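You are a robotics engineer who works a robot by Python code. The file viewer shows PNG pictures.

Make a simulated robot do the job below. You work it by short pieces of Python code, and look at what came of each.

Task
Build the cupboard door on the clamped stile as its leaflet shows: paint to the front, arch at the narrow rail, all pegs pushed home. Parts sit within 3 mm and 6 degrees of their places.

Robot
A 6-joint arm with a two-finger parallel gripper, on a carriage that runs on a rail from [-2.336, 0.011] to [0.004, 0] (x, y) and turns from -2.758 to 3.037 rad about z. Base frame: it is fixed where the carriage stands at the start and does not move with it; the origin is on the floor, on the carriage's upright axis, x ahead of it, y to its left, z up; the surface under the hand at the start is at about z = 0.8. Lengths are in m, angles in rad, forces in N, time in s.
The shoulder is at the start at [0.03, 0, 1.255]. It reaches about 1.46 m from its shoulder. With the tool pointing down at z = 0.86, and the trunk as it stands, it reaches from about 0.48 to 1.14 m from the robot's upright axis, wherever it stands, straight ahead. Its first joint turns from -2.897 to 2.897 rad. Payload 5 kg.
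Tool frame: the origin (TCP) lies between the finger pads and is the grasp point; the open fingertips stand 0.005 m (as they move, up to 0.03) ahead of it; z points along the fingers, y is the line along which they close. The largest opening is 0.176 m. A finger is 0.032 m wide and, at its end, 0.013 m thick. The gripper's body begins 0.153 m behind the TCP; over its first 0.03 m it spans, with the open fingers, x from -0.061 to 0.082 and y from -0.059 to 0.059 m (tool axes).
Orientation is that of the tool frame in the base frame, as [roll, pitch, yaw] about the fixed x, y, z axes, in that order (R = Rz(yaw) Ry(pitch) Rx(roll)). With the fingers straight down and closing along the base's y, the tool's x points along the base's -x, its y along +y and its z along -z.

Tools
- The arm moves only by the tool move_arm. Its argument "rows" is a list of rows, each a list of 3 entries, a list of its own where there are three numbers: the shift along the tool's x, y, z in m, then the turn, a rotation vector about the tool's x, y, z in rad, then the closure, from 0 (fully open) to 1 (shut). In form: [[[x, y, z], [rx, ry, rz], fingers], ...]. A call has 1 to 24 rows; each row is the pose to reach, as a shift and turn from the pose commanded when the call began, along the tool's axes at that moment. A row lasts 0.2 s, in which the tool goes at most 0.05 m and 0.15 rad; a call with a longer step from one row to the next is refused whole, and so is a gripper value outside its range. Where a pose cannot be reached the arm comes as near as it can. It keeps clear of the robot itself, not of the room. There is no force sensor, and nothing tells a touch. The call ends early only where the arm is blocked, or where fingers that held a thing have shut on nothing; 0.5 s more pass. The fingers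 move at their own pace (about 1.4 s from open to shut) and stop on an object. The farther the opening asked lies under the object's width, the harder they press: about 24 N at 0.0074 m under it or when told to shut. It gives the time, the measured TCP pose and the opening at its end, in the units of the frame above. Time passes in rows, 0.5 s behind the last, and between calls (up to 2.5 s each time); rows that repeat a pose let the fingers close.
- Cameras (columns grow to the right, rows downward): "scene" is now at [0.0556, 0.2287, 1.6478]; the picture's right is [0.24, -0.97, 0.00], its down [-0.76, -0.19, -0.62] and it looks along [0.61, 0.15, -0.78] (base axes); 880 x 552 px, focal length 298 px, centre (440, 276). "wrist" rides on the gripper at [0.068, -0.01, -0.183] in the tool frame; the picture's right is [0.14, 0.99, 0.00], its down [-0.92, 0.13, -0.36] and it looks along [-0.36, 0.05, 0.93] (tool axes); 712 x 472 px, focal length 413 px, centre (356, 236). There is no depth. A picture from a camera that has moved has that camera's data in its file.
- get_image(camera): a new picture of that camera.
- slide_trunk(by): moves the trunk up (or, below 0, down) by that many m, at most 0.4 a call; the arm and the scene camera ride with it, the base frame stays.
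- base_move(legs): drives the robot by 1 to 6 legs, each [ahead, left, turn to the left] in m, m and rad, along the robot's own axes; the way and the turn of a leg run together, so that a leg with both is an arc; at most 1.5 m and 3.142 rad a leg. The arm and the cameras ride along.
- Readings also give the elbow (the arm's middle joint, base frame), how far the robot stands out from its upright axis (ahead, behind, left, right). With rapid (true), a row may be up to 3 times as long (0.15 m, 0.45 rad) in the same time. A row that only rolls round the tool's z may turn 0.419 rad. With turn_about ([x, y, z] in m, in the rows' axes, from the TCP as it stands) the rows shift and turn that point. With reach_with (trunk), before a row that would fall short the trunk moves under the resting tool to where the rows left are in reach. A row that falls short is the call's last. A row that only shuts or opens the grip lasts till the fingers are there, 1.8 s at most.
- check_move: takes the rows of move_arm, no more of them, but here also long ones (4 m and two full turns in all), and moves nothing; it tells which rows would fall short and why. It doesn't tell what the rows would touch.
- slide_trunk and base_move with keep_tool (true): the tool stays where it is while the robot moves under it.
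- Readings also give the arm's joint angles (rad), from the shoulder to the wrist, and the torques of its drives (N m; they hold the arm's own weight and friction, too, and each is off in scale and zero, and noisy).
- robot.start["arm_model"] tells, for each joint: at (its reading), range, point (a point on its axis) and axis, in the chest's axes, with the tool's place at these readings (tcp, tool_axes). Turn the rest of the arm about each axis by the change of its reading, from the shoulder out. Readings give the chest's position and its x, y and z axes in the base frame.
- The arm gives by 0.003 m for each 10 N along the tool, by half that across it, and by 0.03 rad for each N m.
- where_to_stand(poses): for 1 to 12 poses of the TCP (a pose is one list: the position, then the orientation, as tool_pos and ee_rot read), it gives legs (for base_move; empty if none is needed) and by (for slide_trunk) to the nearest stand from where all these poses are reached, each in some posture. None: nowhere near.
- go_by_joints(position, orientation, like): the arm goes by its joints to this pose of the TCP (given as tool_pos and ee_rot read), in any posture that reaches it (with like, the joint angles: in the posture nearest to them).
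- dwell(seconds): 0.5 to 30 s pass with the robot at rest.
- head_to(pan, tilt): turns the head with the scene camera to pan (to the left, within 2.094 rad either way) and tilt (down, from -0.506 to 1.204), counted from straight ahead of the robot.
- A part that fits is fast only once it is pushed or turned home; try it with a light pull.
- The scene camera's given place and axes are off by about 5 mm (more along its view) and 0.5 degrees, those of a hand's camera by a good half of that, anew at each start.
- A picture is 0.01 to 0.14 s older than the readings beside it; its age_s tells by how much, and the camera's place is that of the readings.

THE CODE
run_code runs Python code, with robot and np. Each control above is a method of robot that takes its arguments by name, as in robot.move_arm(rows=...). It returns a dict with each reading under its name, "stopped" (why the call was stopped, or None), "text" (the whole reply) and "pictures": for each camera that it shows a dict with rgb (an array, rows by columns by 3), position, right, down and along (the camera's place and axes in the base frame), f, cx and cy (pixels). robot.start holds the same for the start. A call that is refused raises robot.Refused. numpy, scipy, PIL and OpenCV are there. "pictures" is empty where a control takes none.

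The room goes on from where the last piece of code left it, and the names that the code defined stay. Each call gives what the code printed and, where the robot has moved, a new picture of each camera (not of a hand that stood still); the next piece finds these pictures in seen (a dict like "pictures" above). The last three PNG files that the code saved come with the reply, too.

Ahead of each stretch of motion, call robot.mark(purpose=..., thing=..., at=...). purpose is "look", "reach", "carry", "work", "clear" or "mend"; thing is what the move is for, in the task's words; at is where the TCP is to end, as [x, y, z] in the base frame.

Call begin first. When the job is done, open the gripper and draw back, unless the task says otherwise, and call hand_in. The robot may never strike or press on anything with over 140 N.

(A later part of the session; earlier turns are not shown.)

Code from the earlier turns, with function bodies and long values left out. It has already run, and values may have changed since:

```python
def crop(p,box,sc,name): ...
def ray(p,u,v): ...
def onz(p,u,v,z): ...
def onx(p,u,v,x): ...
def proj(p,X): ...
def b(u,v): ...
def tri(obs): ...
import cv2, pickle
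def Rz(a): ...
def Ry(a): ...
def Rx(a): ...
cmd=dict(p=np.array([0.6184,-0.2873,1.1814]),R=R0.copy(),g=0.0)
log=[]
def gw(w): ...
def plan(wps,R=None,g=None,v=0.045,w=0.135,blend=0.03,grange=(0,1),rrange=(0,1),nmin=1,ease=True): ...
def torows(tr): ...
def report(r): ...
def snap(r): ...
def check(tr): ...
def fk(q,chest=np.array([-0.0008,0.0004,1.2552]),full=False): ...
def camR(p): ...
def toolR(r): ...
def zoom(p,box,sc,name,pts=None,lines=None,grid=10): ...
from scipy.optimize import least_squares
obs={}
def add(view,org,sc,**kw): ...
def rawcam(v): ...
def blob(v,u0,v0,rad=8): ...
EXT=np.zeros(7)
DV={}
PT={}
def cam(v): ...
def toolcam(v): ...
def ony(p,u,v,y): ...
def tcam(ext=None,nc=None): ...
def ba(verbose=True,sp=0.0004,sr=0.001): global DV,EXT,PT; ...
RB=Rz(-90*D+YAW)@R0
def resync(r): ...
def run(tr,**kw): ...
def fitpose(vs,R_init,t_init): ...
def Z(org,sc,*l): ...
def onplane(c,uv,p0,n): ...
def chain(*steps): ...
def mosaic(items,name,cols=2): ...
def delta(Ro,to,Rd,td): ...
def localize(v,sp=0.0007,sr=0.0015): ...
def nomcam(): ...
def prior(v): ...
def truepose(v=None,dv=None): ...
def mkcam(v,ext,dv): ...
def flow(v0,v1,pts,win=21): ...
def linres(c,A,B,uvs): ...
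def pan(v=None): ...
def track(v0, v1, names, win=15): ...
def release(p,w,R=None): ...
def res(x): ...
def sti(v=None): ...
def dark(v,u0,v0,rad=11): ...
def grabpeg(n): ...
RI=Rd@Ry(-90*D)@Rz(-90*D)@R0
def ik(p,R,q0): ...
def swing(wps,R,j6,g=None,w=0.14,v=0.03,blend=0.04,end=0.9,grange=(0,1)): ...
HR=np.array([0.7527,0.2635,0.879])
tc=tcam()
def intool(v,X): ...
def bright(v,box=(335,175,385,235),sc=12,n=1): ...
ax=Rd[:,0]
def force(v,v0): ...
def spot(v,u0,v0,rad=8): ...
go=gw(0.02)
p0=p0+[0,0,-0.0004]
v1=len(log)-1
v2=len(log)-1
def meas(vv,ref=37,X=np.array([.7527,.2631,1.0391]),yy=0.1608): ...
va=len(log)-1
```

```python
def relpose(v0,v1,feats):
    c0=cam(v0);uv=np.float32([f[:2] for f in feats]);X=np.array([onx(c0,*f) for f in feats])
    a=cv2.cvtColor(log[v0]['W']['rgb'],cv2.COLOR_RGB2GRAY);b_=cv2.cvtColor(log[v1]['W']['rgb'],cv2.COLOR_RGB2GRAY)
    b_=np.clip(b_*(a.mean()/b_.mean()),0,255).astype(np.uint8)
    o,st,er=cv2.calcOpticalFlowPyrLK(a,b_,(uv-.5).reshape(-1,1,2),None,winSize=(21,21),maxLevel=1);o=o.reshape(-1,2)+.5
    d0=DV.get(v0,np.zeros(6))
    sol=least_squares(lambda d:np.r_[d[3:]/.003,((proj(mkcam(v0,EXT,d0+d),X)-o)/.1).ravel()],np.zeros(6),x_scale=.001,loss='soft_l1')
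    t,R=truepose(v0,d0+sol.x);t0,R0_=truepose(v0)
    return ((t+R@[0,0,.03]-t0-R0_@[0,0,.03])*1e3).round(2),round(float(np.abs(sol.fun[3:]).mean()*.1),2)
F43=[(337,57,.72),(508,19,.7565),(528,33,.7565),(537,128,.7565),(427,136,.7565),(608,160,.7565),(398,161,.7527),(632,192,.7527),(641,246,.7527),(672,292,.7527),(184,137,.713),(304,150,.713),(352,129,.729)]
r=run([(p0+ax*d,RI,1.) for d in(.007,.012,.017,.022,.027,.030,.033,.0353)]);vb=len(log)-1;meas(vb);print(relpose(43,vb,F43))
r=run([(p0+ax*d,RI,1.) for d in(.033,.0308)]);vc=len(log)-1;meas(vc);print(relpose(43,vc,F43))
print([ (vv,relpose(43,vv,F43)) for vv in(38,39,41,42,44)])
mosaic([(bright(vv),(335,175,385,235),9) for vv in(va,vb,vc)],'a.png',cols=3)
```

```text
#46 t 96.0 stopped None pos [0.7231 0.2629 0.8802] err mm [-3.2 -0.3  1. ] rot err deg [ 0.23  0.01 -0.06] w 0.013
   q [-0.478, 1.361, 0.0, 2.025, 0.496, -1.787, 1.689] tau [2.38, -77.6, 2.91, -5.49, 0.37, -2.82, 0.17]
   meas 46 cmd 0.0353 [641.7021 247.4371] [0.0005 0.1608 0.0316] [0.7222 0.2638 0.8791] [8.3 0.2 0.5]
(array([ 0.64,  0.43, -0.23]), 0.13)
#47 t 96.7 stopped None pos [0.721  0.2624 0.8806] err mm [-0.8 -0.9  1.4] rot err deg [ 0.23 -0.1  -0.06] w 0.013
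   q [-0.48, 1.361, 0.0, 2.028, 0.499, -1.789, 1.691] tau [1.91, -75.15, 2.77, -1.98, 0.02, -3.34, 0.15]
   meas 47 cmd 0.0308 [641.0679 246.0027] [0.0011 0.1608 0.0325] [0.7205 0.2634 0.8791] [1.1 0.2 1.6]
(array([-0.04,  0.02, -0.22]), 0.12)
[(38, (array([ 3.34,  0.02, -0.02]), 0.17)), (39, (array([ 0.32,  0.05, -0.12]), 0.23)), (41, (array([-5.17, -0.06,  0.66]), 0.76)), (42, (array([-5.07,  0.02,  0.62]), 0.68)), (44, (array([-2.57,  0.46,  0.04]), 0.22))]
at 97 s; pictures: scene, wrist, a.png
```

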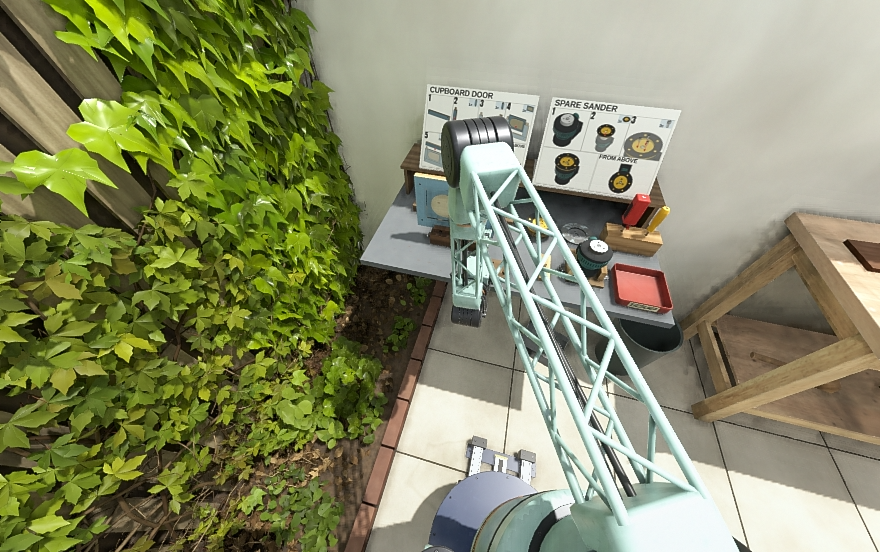

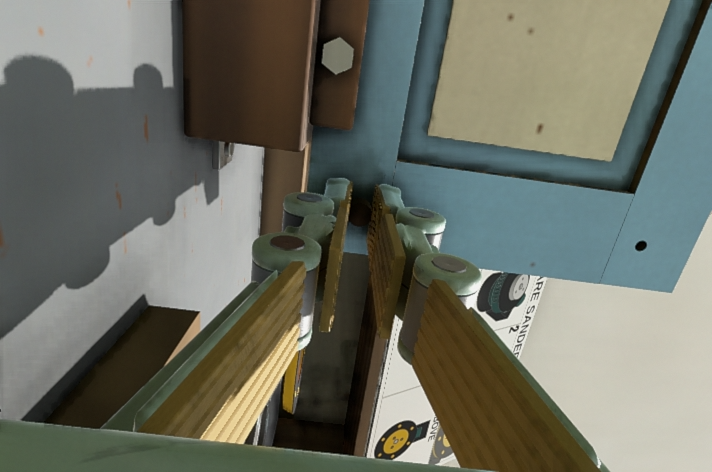

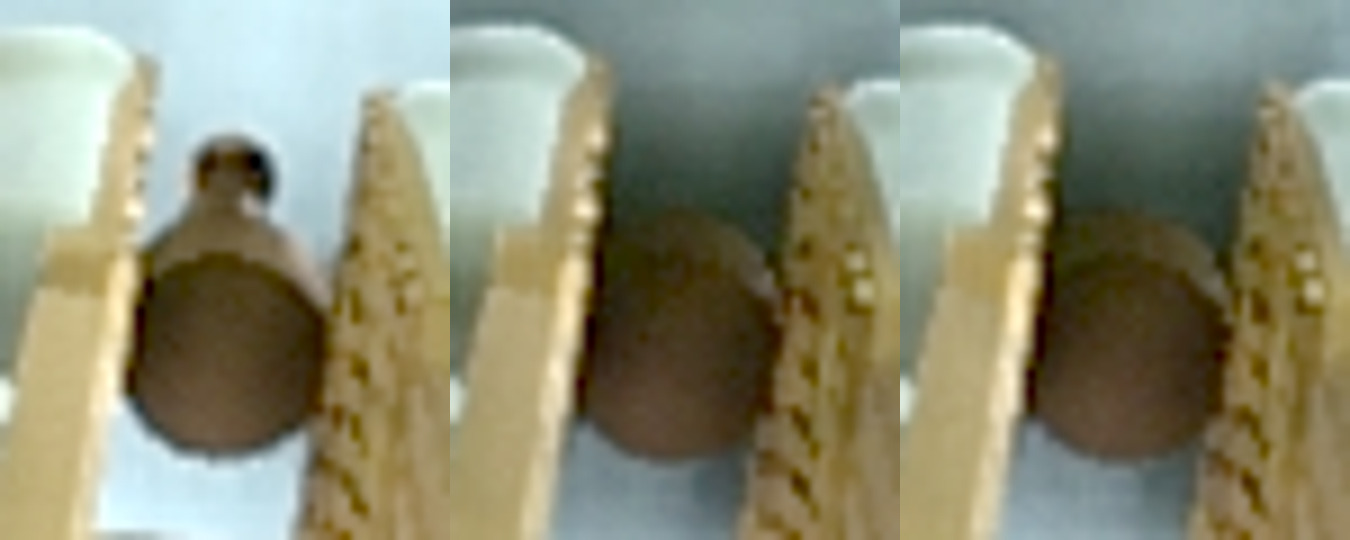

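```python
r=run([(p0+ax*.0298,RI,1.)]);vd=len(log)-1;meas(vd);print(relpose(43,vd,F43))
print(flow(46,47,[(360,222),(360,203)],11),flow(47,48,[(360,222),(360,203)],11))
mosaic([(bright(vv),(335,175,385,235),9) for vv in(vb,vc,vd)],'a.png',cols=3)
```

```text
#48 t 97.4 stopped None pos [0.7216 0.2635 0.8813] err mm [0.8 0.2 2.1] rot err deg [ 0.23 -0.1  -0.06] w 0.013
   q [-0.482, 1.361, 0.0, 2.03, 0.499, -1.792, 1.693] tau [0.57, -76.04, 2.54, -1.93, 0.26, -3.14, 0.09]
   meas 48 cmd 0.0298 [639.6891 244.9755] [0.0012 0.1608 0.0338] [0.7211 0.2634 0.8793] [0.1 0.3 1.4]
(array([-1.66,  0.02, -0.22]), 0.12)
[[ 0.4152 -0.1706]
 [-1.6451  0.3472]] [[0.6034 0.0149]
 [0.2104 0.0881]]
at 97 s; pictures: scene, wrist, a.png
```

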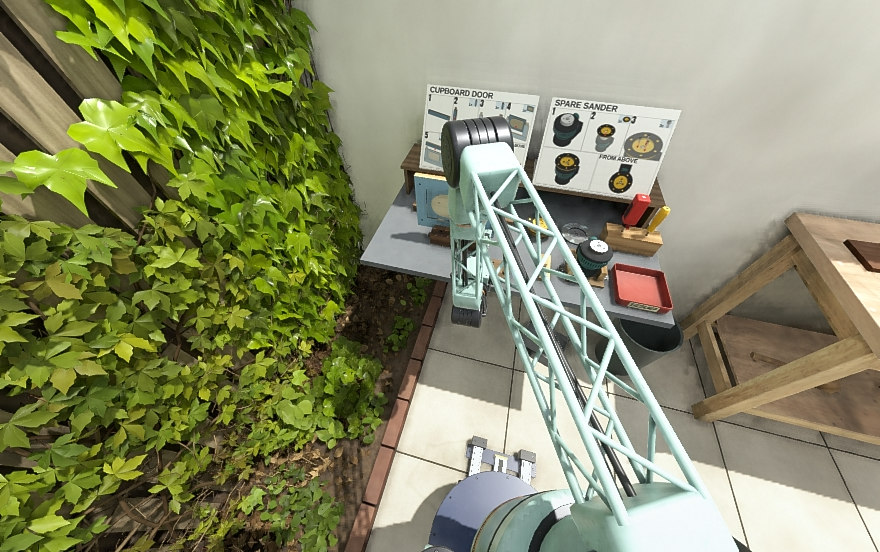

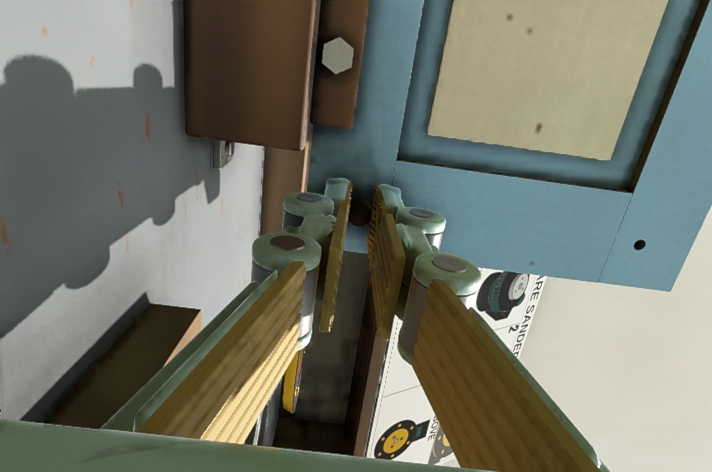

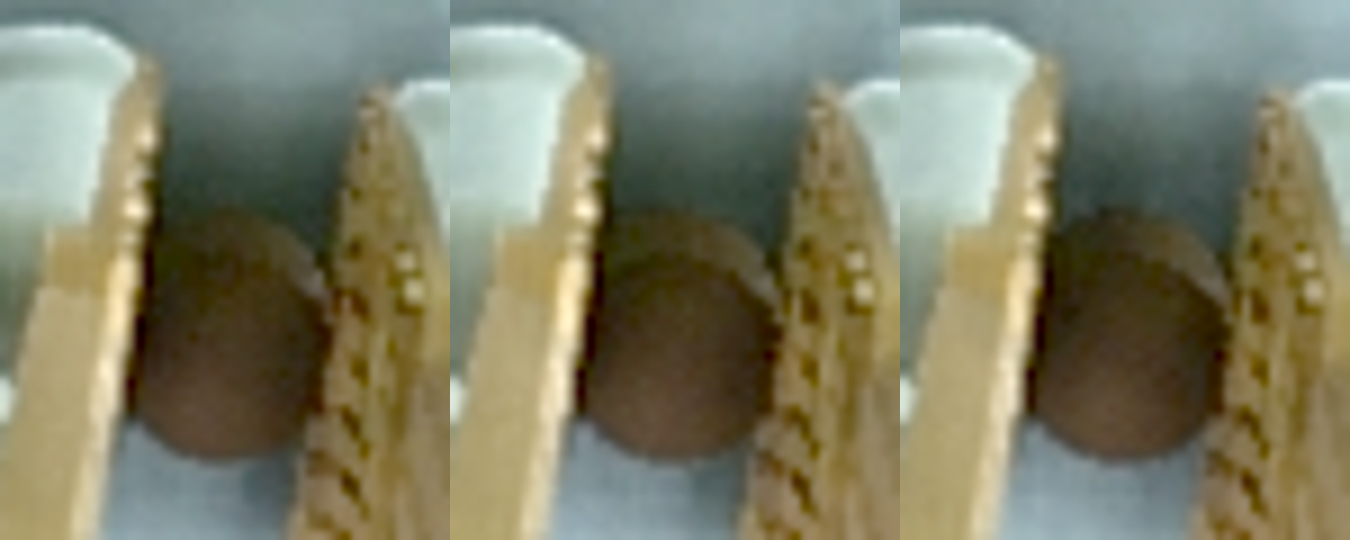

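```python
r=run([(p0+ax*d,RI,1.) for d in(.033,.036,.036)]);print(relpose(43,len(log)-1,F43))
robot.mark(purpose='clear',thing='peg',at=(p0).tolist())
release(p0+ax*.0335,0.024)
def topeg(n,via):
    pk=PT[n];robot.mark(purpose='reach',thing='peg',at=[pk[0],pk[1],0.8565])
    a=plan([cmd['p']-ax*.02],v=0.012)
    sv=dict(cmd);cmd.update(p=a[-1][0])
    try: b_=swing(via+[[pk[0]+.001,pk[1]-.0005,0.895],[pk[0]+.001,pk[1]-.0005,0.871]],RB,0.5,end=.88,blend=0.02,v=0.035)
    finally: cmd.update(sv)
    check(a+b_);return run(a+b_)
r=topeg('pFL',[[0.665,0.2635,0.935]])
v=len(log)-1
zoom(cam(v),(290,120,440,280),6,'a.png',pts=[PT[k] for k in('pFL','pFR','bkFL')])
u=proj(cam(v),HR)[0].astype(int);print(u)
zoom(log[3]['W'],(0,180,70,240),12,'c.png')
zoom(cam(v),(min(u[0]-60,622),u[1]-40,min(u[0]+30,712),u[1]+40),12,'b.png')
```

```text
#49 t 98.0 stopped None pos [0.7221 0.2623 0.8806] err mm [-4.9 -0.9  1.4] rot err deg [ 0.23 -0.1  -0.06] w 0.013
   q [-0.48, 1.361, 0.0, 2.025, 0.497, -1.787, 1.689] tau [4.79, -79.63, 2.6, -6.41, 0.27, -2.81, 0.12]
(array([ 0.58,  0.36, -0.09]), 0.12)
release None 0.0238
from [-0.492   1.3652  0.      2.0561  0.5134 -1.8158  1.7067] to [-0.2876  0.9111  0.      1.8217 -0.0001  0.409   1.8623]
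19 rows; every row is in reach
#50 t 103.0 stopped None pos [0.6174 0.219  0.8718] err mm [ 0.5 -0.2  0.8] rot err deg [ 0.34 -0.04  0.06] w 0.0238
   q [-0.286, 0.909, 0.0, 1.826, 0.014, 0.405, 1.847] tau [1.16, -75.39, 2.65, -11.57, -0.31, 0.18, 0.16]
[683 182]
at 103 s; pictures: scene, wrist, a.png, c.png, b.png
```

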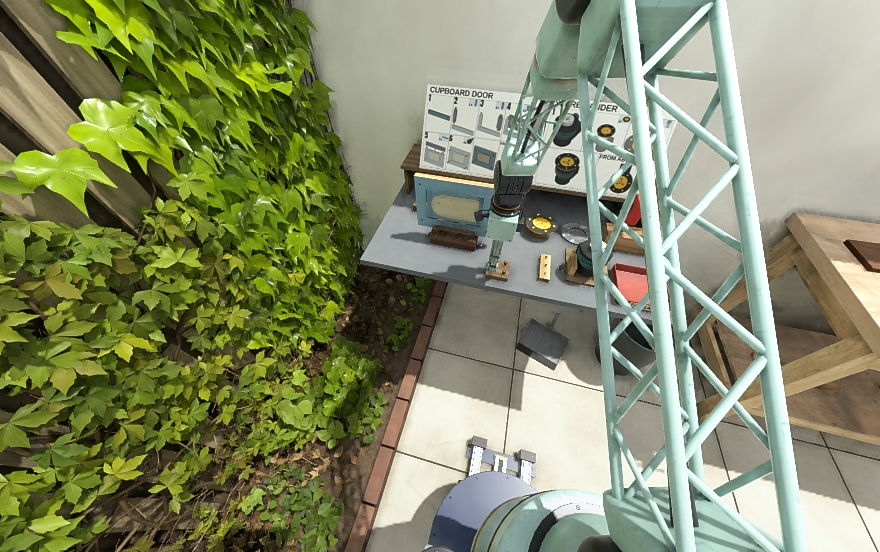

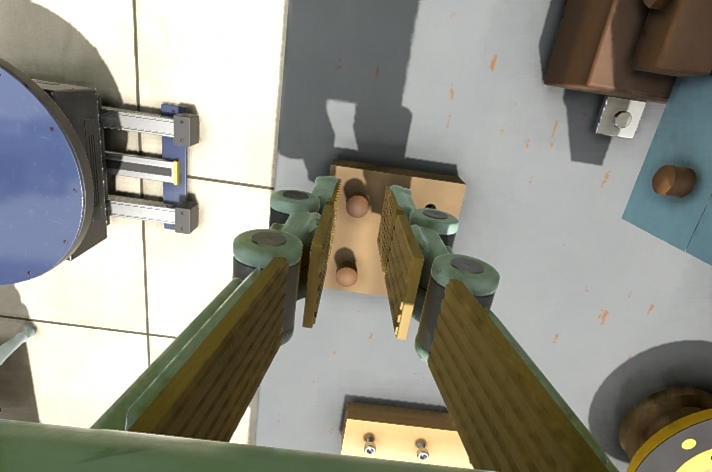

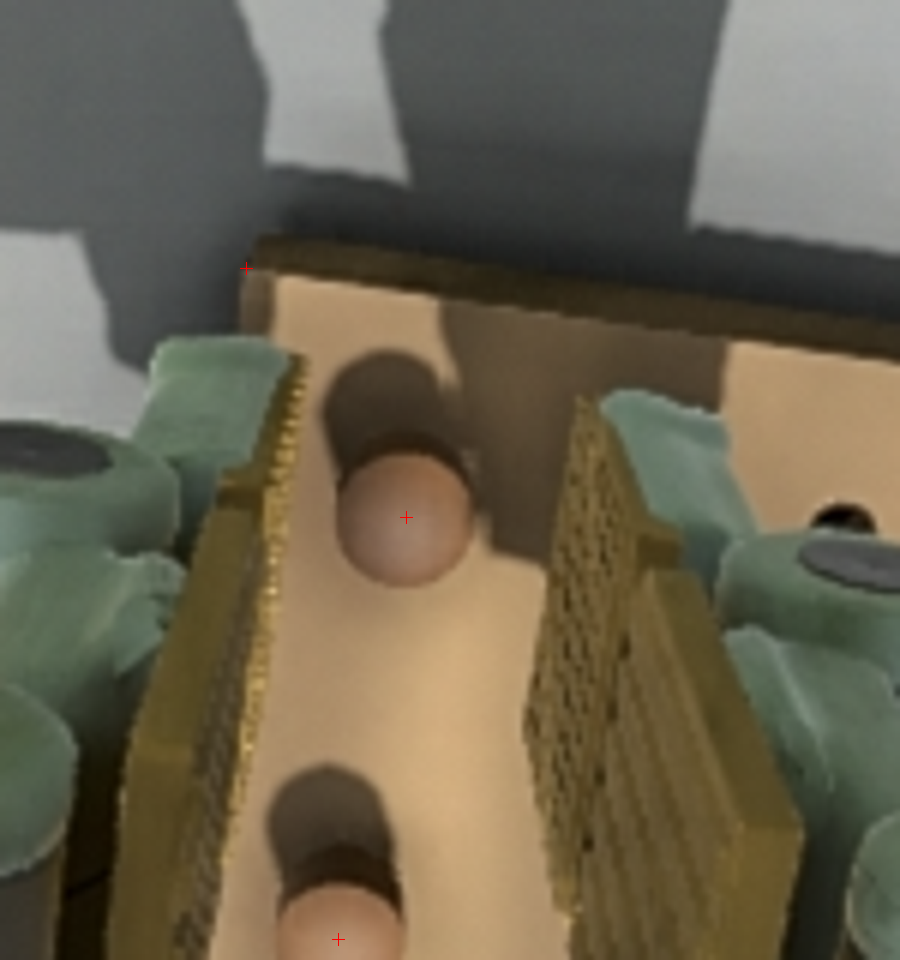

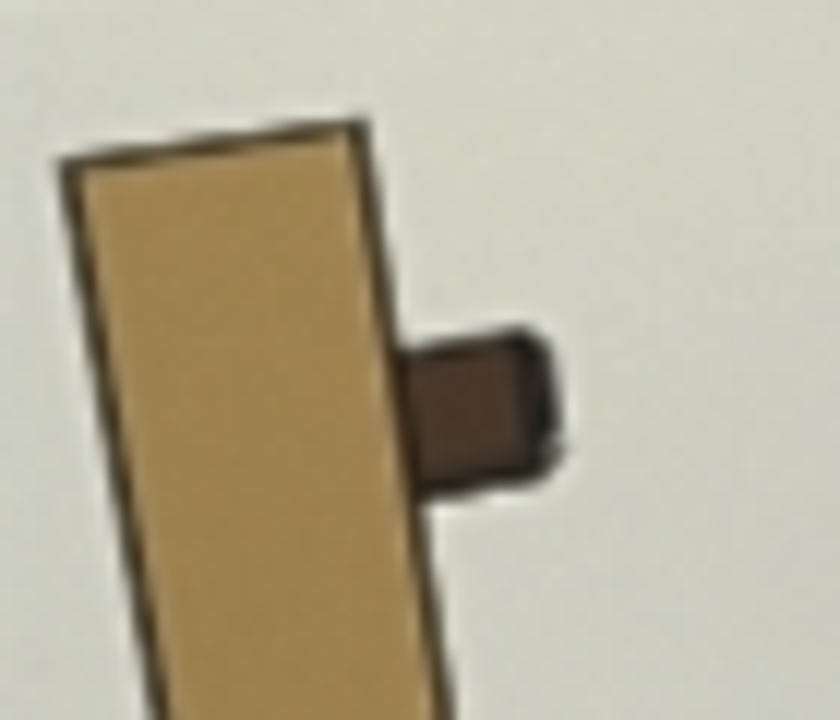

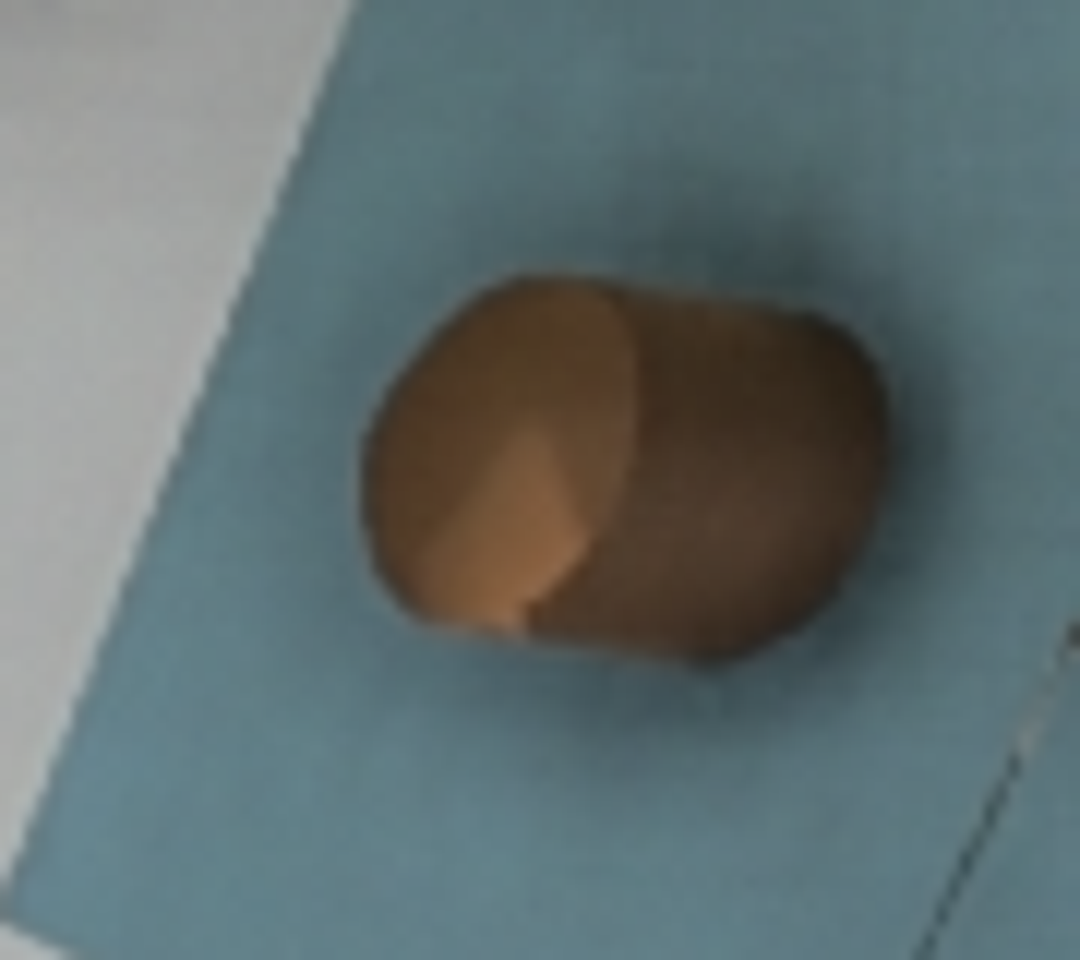

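```python
add(50,(290,120),6,pFL=(405,520));add(50,(622,142),12,sbFR=(-1,917));obs['dot2'][50]=blob(50,689,445,11)
localize(50)
def circ(c,r_,n=40): return [np.array(c)+r_*np.array([0,np.cos(a),np.sin(a)]) for a in np.linspace(0,2*np.pi,n)]
def fithead(v,base,rim,c0):
    def res(x):
        o=[np.linalg.norm(onx(cam(v),*uv,x[0])[1:]-x[2:])-.0065 for uv in base]+[np.linalg.norm(onx(cam(v),*uv,x[1])[1:]-x[2:])-.0065 for uv in rim]
        return np.r_[np.array(o)/.0002,(x[3]-c0[2])/.0001]
    return least_squares(res,[c0[0],c0[0]-.008,c0[1],c0[2]],x_scale=.001).x
h33=onx(cam(33),*obs['hR'][33],.7527);print(h33,PT['sbFR'])
print(fithead(50,Z((622,142),12,(830,320),(885,390),(888,480),(840,590),(720,662)),Z((622,142),12,(620,300),(638,400),(595,540),(525,612)),h33-[0,0,.0003]))
zoom(cam(50),(622,142,712,222),12,'b.png',lines=[circ(h33,.0065),circ(h33-[.008,0,0],.0065)])
```

```text
dv [-0.0001  0.     -0.0007 -0.0014 -0.0008 -0.0003] res px [-0.4 -0.1  0.1  0.2  0.3 -0.1]
[0.7527 0.2632 0.8797] [0.7529 0.237  0.8491]
[0.7516 0.7424 0.2636 0.8794]
at 103 s; pictures: b.png
```

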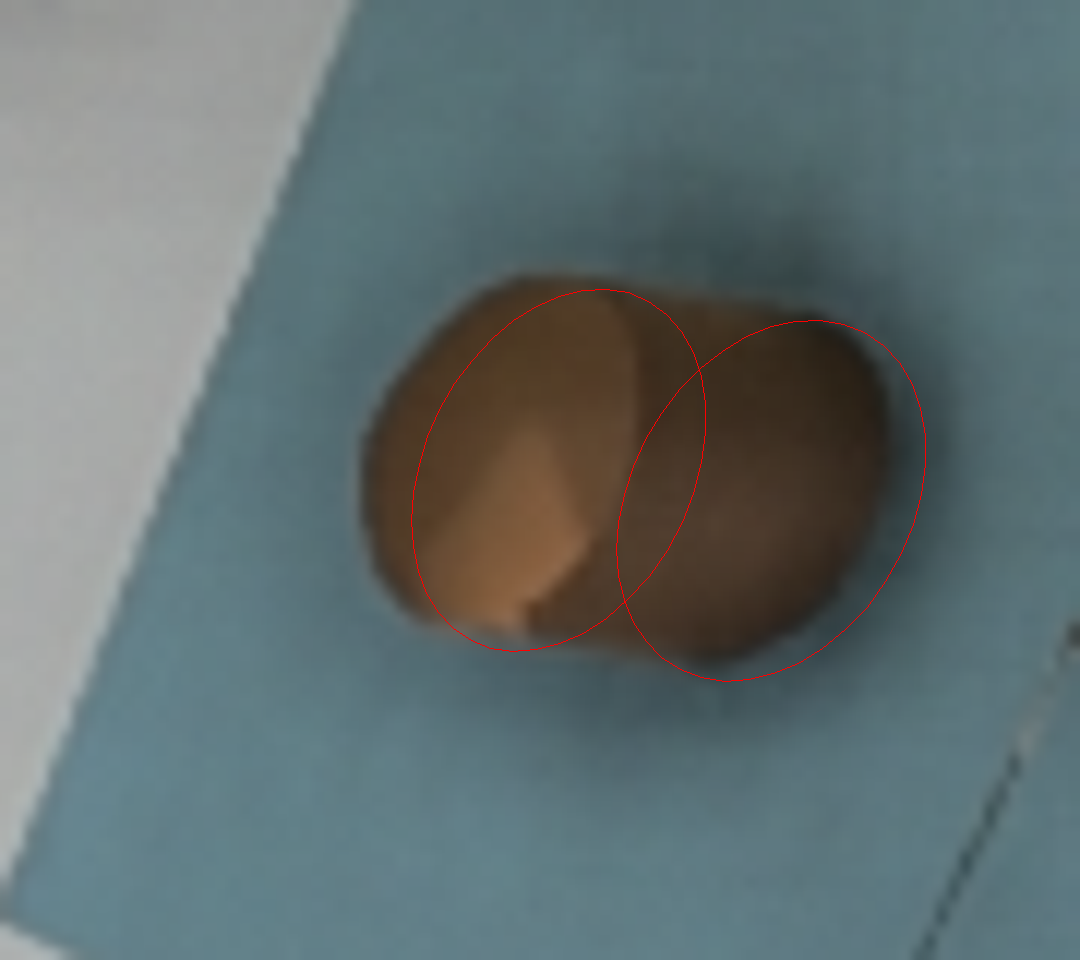

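```python
print([onx(cam(50),*uv,.7527) for uv in Z((622,142),12,(925,955),(1075,635),(0,917),(355,0))])
print([onx(cam(33),*uv,.7527) for uv in Z((0,0),2,(1171,475),(1270,207),(1081,413),(1150,182))])
HL=np.array([0.754,0.5172,0.879])
grabpeg('pFL')
robot.mark(purpose='carry',thing='peg',at=(HL-ax*.03).tolist())
def tohole(H,via):
    a=plan([cmd['p']+[0,0,0.027]],v=0.008)
    sv=dict(cmd);cmd.update(p=a[-1][0])
    try: b_=swing(via+[H-ax*.073+[0,0,.004],H-ax*.062],RI,-1.5,end=.85)
    finally: cmd.update(sv)
    check(a+b_);r=run(a+b_);v=len(log)-1
    mosaic([(bright(vv),(335,175,385,235),14) for vv in(v-1,v)],'a.png');return r
r=tohole(HL,[[0.64,0.36,0.93],[0.665,0.50,0.91]])
```

```text
[array([0.7527, 0.2508, 0.8941]), array([0.7527, 0.2622, 0.8941]), array([0.7527, 0.2371, 0.8497]), array([0.7527, 0.2768, 0.8495])]
[array([0.7527, 0.2378, 0.8948]), array([0.7527, 0.2918, 0.8951]), array([0.7527, 0.2374, 0.8495]), array([0.7527, 0.2946, 0.8478])]
#51 t 104.3 stopped None pos [0.6162 0.2192 0.8584] err mm [ 0.  -0.2  1.7] rot err deg [ 0.34 -0.15  0.06] w 0.013
   q [-0.286, 0.929, 0.0, 1.826, 0.014, 0.386, 1.847] tau [1.33, -74.66, 2.7, -11.71, -0.25, 0.23, -0.02]
from [-0.2881  0.8936 -0.      1.8251 -0.0001  0.4231  1.8628] to [-0.8236  1.3593 -0.      1.7474  0.8286 -1.547   1.5449]
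23 rows; every row is in reach
#52 t 109.9 stopped None pos [0.6934 0.5159 0.8801] err mm [ 1.4 -1.6  1.1] rot err deg [ 0.17 -0.16 -0.01] w 0.013
   q [-0.824, 1.358, 0.0, 1.749, 0.829, -1.548, 1.548] tau [2.04, -81.75, 3.08, -6.94, -0.53, -3.16, 0.11]
at 110 s; pictures: scene, wrist, a.png
```

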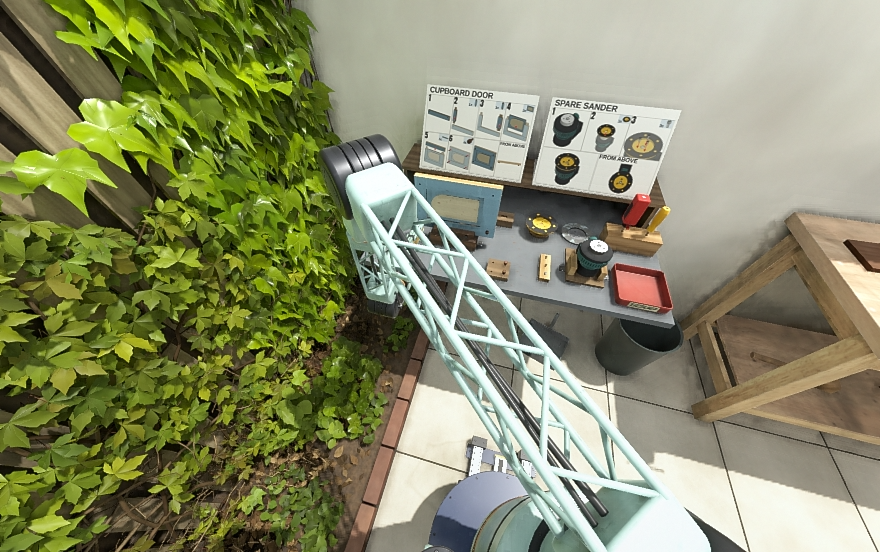

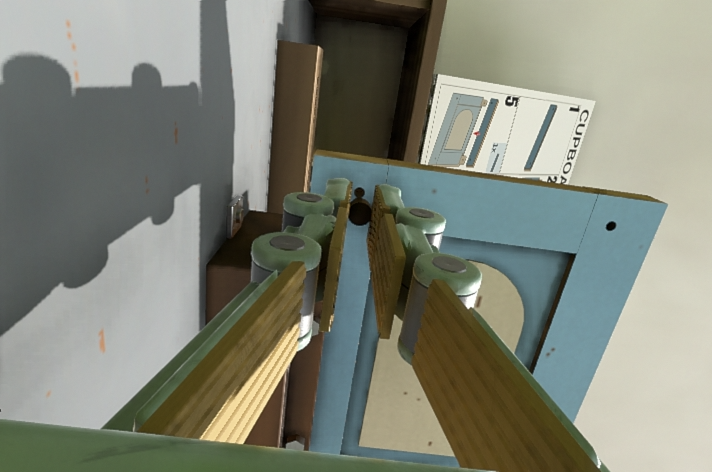

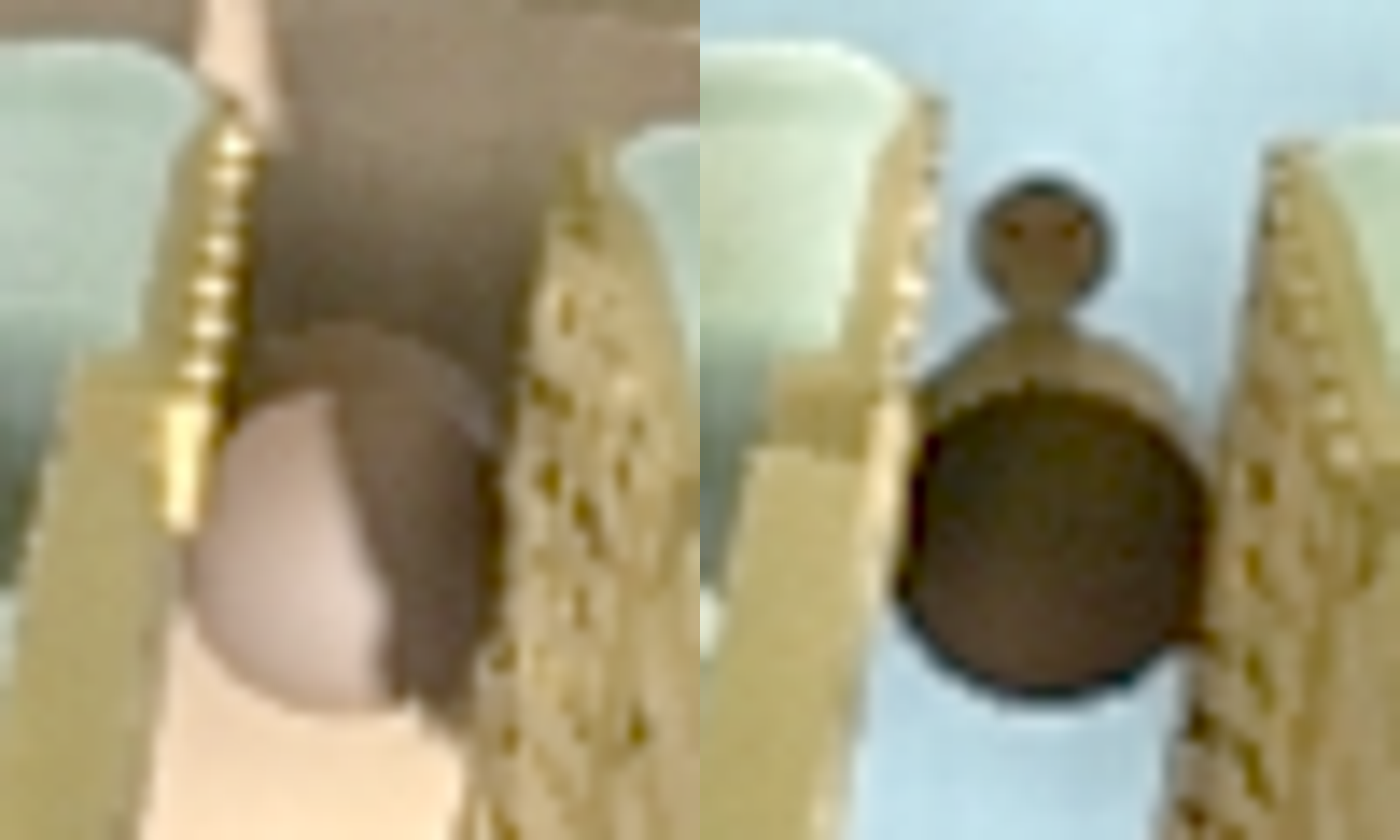

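```python
def aim(v,hole,head,shank_u,zh,xd):
    B=lambda q:(335+(q[0]-700)/14,175+q[1]/14)
    hT=intool(v,onx(cam(v),*B(hole),xd));hd=onz(tc,*B(head),zh);sy=onz(tc,*B((shank_u,335)),zh+.027)[1]
    t,R=truepose(v);tipT=np.array([hd[0],sy,zh+.027]);e=R@(hT-tipT)
    lat=e-ax*(e@ax);home=hT[2]-(zh+.0092)
    print('hole',hT,'head',hd,'shank y',round(sy,4),'lat',lat,'home',home);return cmd['p']+lat,home
zh=truepose(51)[0][2]-0.8348;print(zh,truepose(34)[0][2]-0.8348)
p0,H0=aim(52,(1043,247),(1052,548),1040,zh,.7542)
robot.mark(purpose='work',thing='peg',at=(p0+ax*H0).tolist())
r=run([(p0+ax*d,RI,1.) for d in(.004,.009,.0125,.016)]);vf=len(log)-1;print(force(vf,vf-1))
mosaic([(bright(vv),(335,175,385,235),14) for vv in(vf-1,vf)],'a.png')
```

```text
0.022976375005316907 0.021720806441900775
hole [0.0013 0.0002 0.0619] head [0.0003 0.0005 0.023 ] shank y 0.0001 lat [0.     0.001  0.0001] home 0.029741924301177038
#53 t 111.1 stopped None pos [0.7091 0.5193 0.8794] err mm [1.1 0.9 0.3] rot err deg [ 0.17 -0.16 -0.01] w 0.013
   q [-0.81, 1.361, 0.0, 1.719, 0.815, -1.531, 1.529] tau [0.61, -81.66, 2.13, -7.93, -0.29, -2.66, 0.15]
[-0.4  0.4 -1. ]
at 111 s; pictures: scene, wrist, a.png
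```

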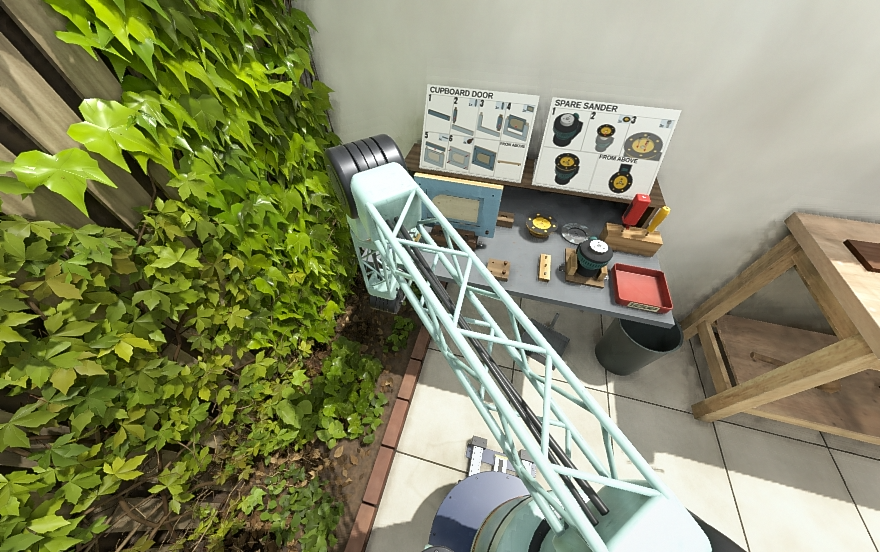

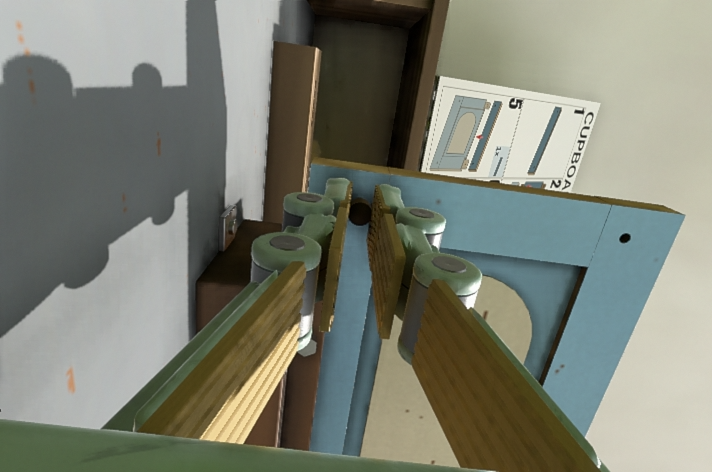

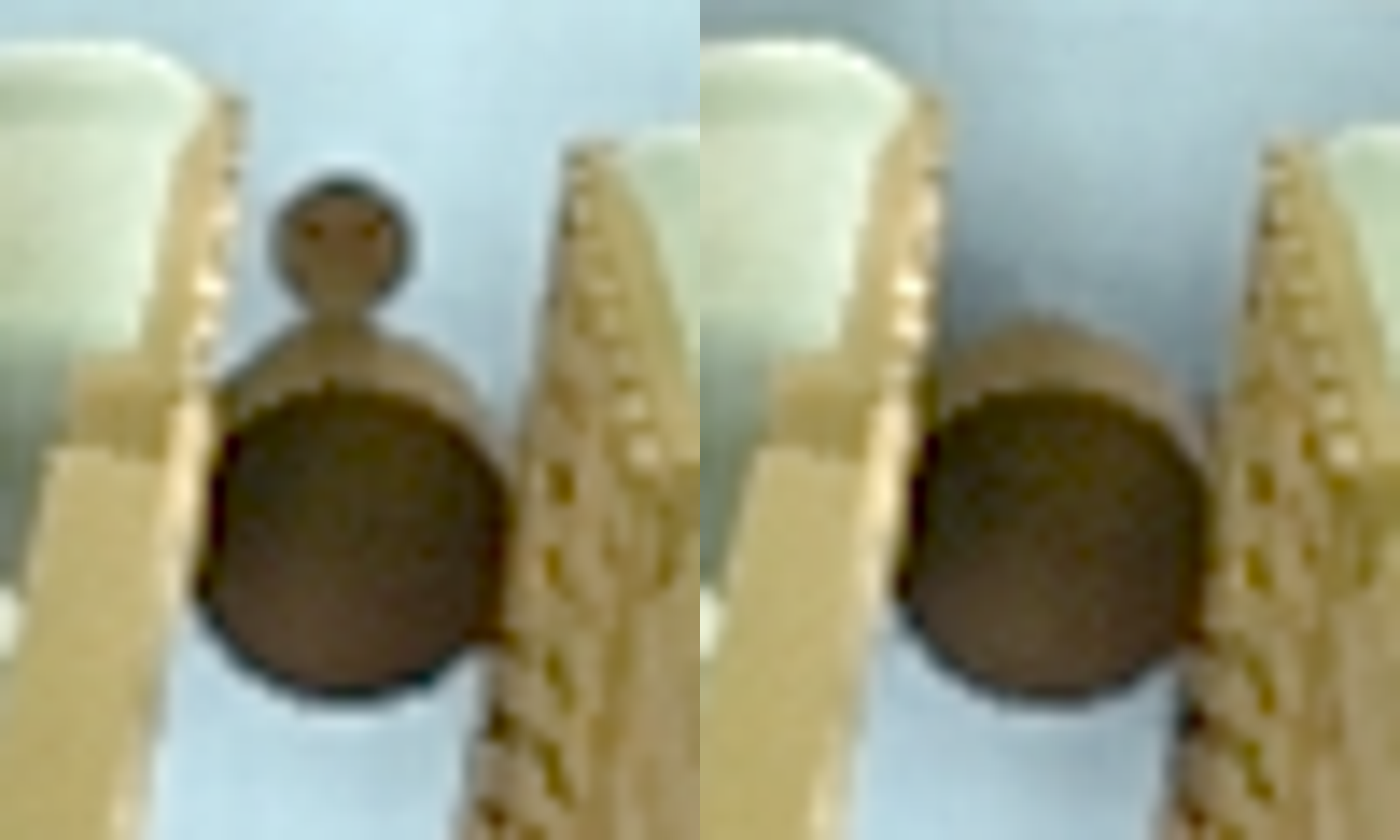

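```python
p0=p0+[0,-0.0006,0]
XU=np.array([.7542,.517,1.039])
r=run([(p0+ax*d,RI,1.) for d in(.020,.024,.028,H0+.001,H0+.004)]);va=len(log)-1;meas(va,53,XU,.1602)
r=run([(p0+ax*(H0+.001),RI,1.),(p0+ax*(H0+.001),RI,go),(p0+ax*(H0-.005),RI,go),(p0+ax*(H0-.010),RI,go),(p0+ax*(H0-.010),RI,1.),(p0+ax*(H0-.006),RI,1.),(p0+ax*(H0-.002),RI,1.)]);vb=len(log)-1;meas(vb,53,XU,.1602)
r=run([(p0+ax*(H0+d),RI,1.) for d in(.002,.006,.009,.012,.014,.014,.014)]);vc=len(log)-1;meas(vc,53,XU,.1602)
crop(log[vb]['W'],(0,0,712,472),2,'a.png')
```

```text
#54 t 112.4 stopped None pos [0.7237 0.5173 0.8798] err mm [-2.  -0.4  0.7] rot err deg [ 0.17 -0.16 -0.01] w 0.013
   q [-0.792, 1.365, 0.0, 1.696, 0.799, -1.515, 1.515] tau [4.71, -83.95, 3.0, -10.18, -0.72, -3.17, 0.25]
   meas 54 cmd 0.0337 [641.6412 247.2695] [0.0008 0.1602 0.031 ] [0.723  0.5174 0.8789] [7.6 0.5 1.2]
#55 t 114.9 stopped None pos [0.7181 0.518  0.8794] err mm [-1.6  0.3  0.3] rot err deg [ 0.06 -0.05  0.11] w 0.0
   q [-0.799, 1.363, 0.0, 1.707, 0.803, -1.522, 1.522] tau [5.13, -85.81, 3.39, -10.5, -0.9, -2.94, 0.17]
   meas 55 cmd 0.0277 [634.6632 242.9652] [0.0009 0.1602 0.0373] [0.7168 0.5181 0.8793] [9.4 1.1 0.8]
#56 t 116.6 stopped None pos [0.7186 0.5182 0.8794] err mm [-17.1   0.6   0.3] rot err deg [-0.   -0.1  -0.18] w 0.0
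   q [-0.799, 1.365, 0.0, 1.7, 0.806, -1.52, 1.517] tau [24.05, -96.01, 2.12, -22.72, -2.31, -2.0, -0.04]
   meas 56 cmd 0.0437 [634.659  243.9474] [0.0004 0.1602 0.037 ] [0.7176 0.5181 0.8791] [50.1  4.5 -1.8]
at 117 s; pictures: scene, wrist, a.png
```

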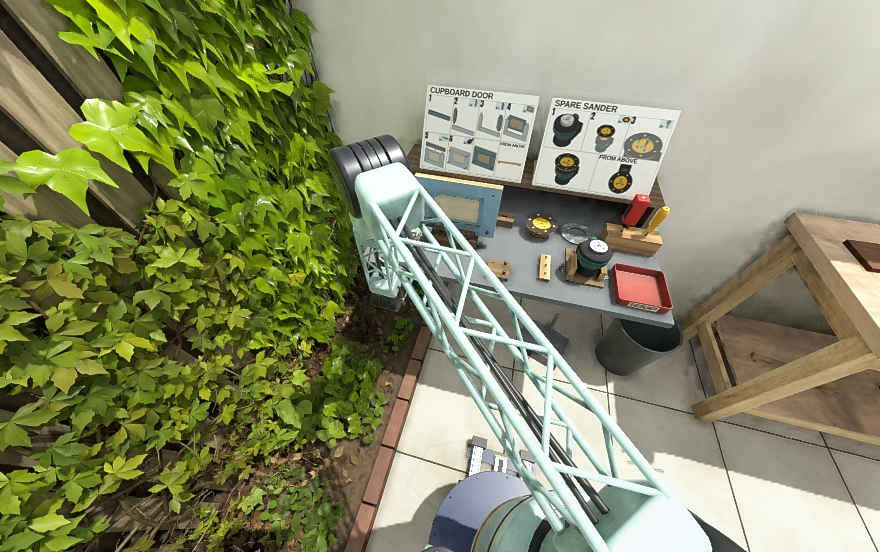

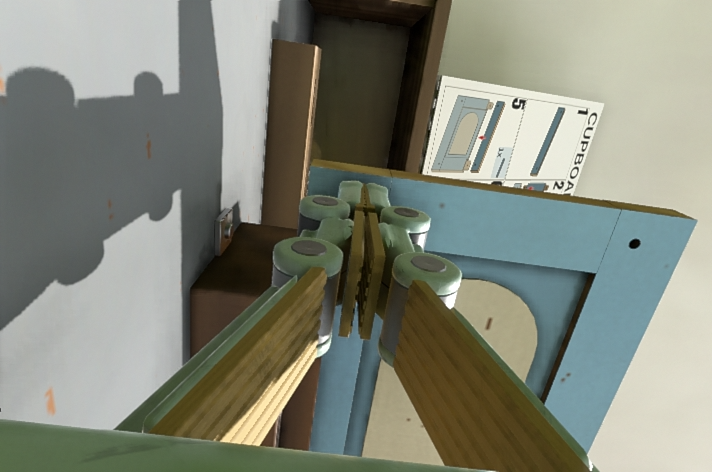

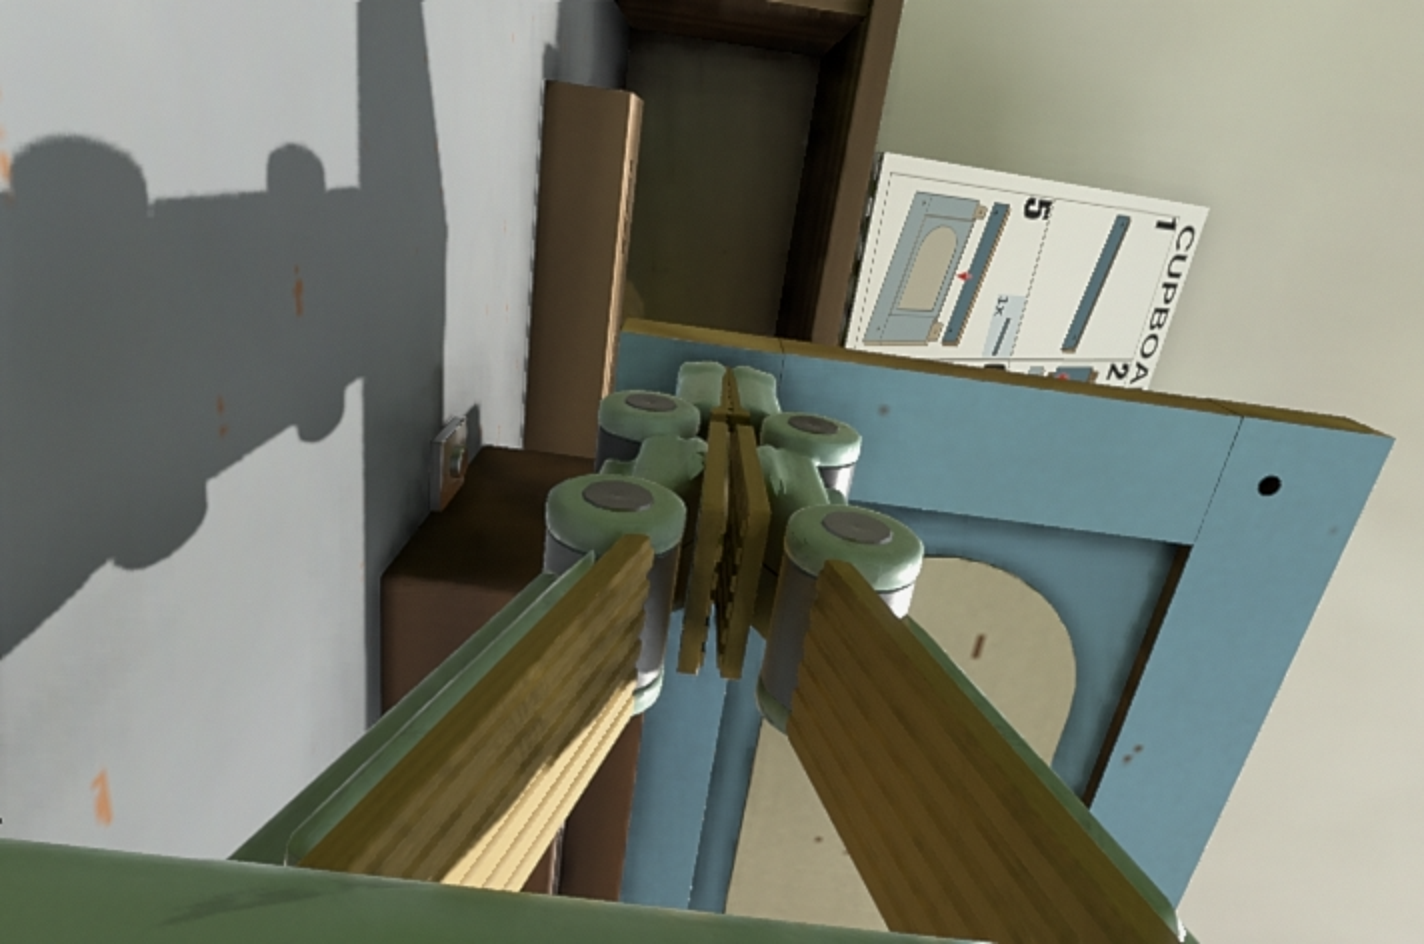

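```python
Hg=H0+.002
r=run([(p0+ax*(H0+.005),RI,1.),(p0+ax*(H0-.003),RI,1.),(p0+ax*(H0-.008),RI,1.),(p0+ax*(H0-.008),RI,go),(p0+ax*(H0-.002),RI,go),(p0+ax*Hg,RI,go),(p0+ax*Hg,RI,1.)]);v1=len(log)-1;meas(v1,53,XU,.1602)
r=run([(p0+ax*(Hg-.002),RI,1.)]);v2=len(log)-1;meas(v2,53,XU,.1602)
mosaic([(bright(vv),(335,175,385,235),9) for vv in(54,v1,v2)],'a.png',cols=3)
```

```text
#57 t 119.3 stopped None pos [0.7244 0.5173 0.8796] err mm [ 0.7 -0.4  0.5] rot err deg [ 0.06 -0.16 -0.29] w 0.0128
   q [-0.796, 1.365, 0.0, 1.689, 0.806, -1.513, 1.51] tau [1.43, -84.22, 2.42, -8.04, -0.52, -3.23, 0.24]
   meas 57 cmd 0.0317 [642.0583 249.1344] [0.0001 0.1602 0.0301] [0.7237 0.5183 0.879 ] [1.  0.1 1.7]
#58 t 119.8 stopped None pos [0.7222 0.5177 0.8799] err mm [ 0.5 -0.   0.8] rot err deg [ 0.06 -0.16 -0.18] w 0.0128
   q [-0.796, 1.363, 0.0, 1.695, 0.806, -1.515, 1.513] tau [1.76, -82.34, 2.31, -8.45, -0.24, -3.26, 0.05]
   meas 58 cmd 0.0297 [639.9033 247.0875] [0.0004 0.1602 0.0323] [0.7217 0.5178 0.8792] [ 1.  -0.5  1.6]
at 120 s; pictures: scene, wrist, a.png
```

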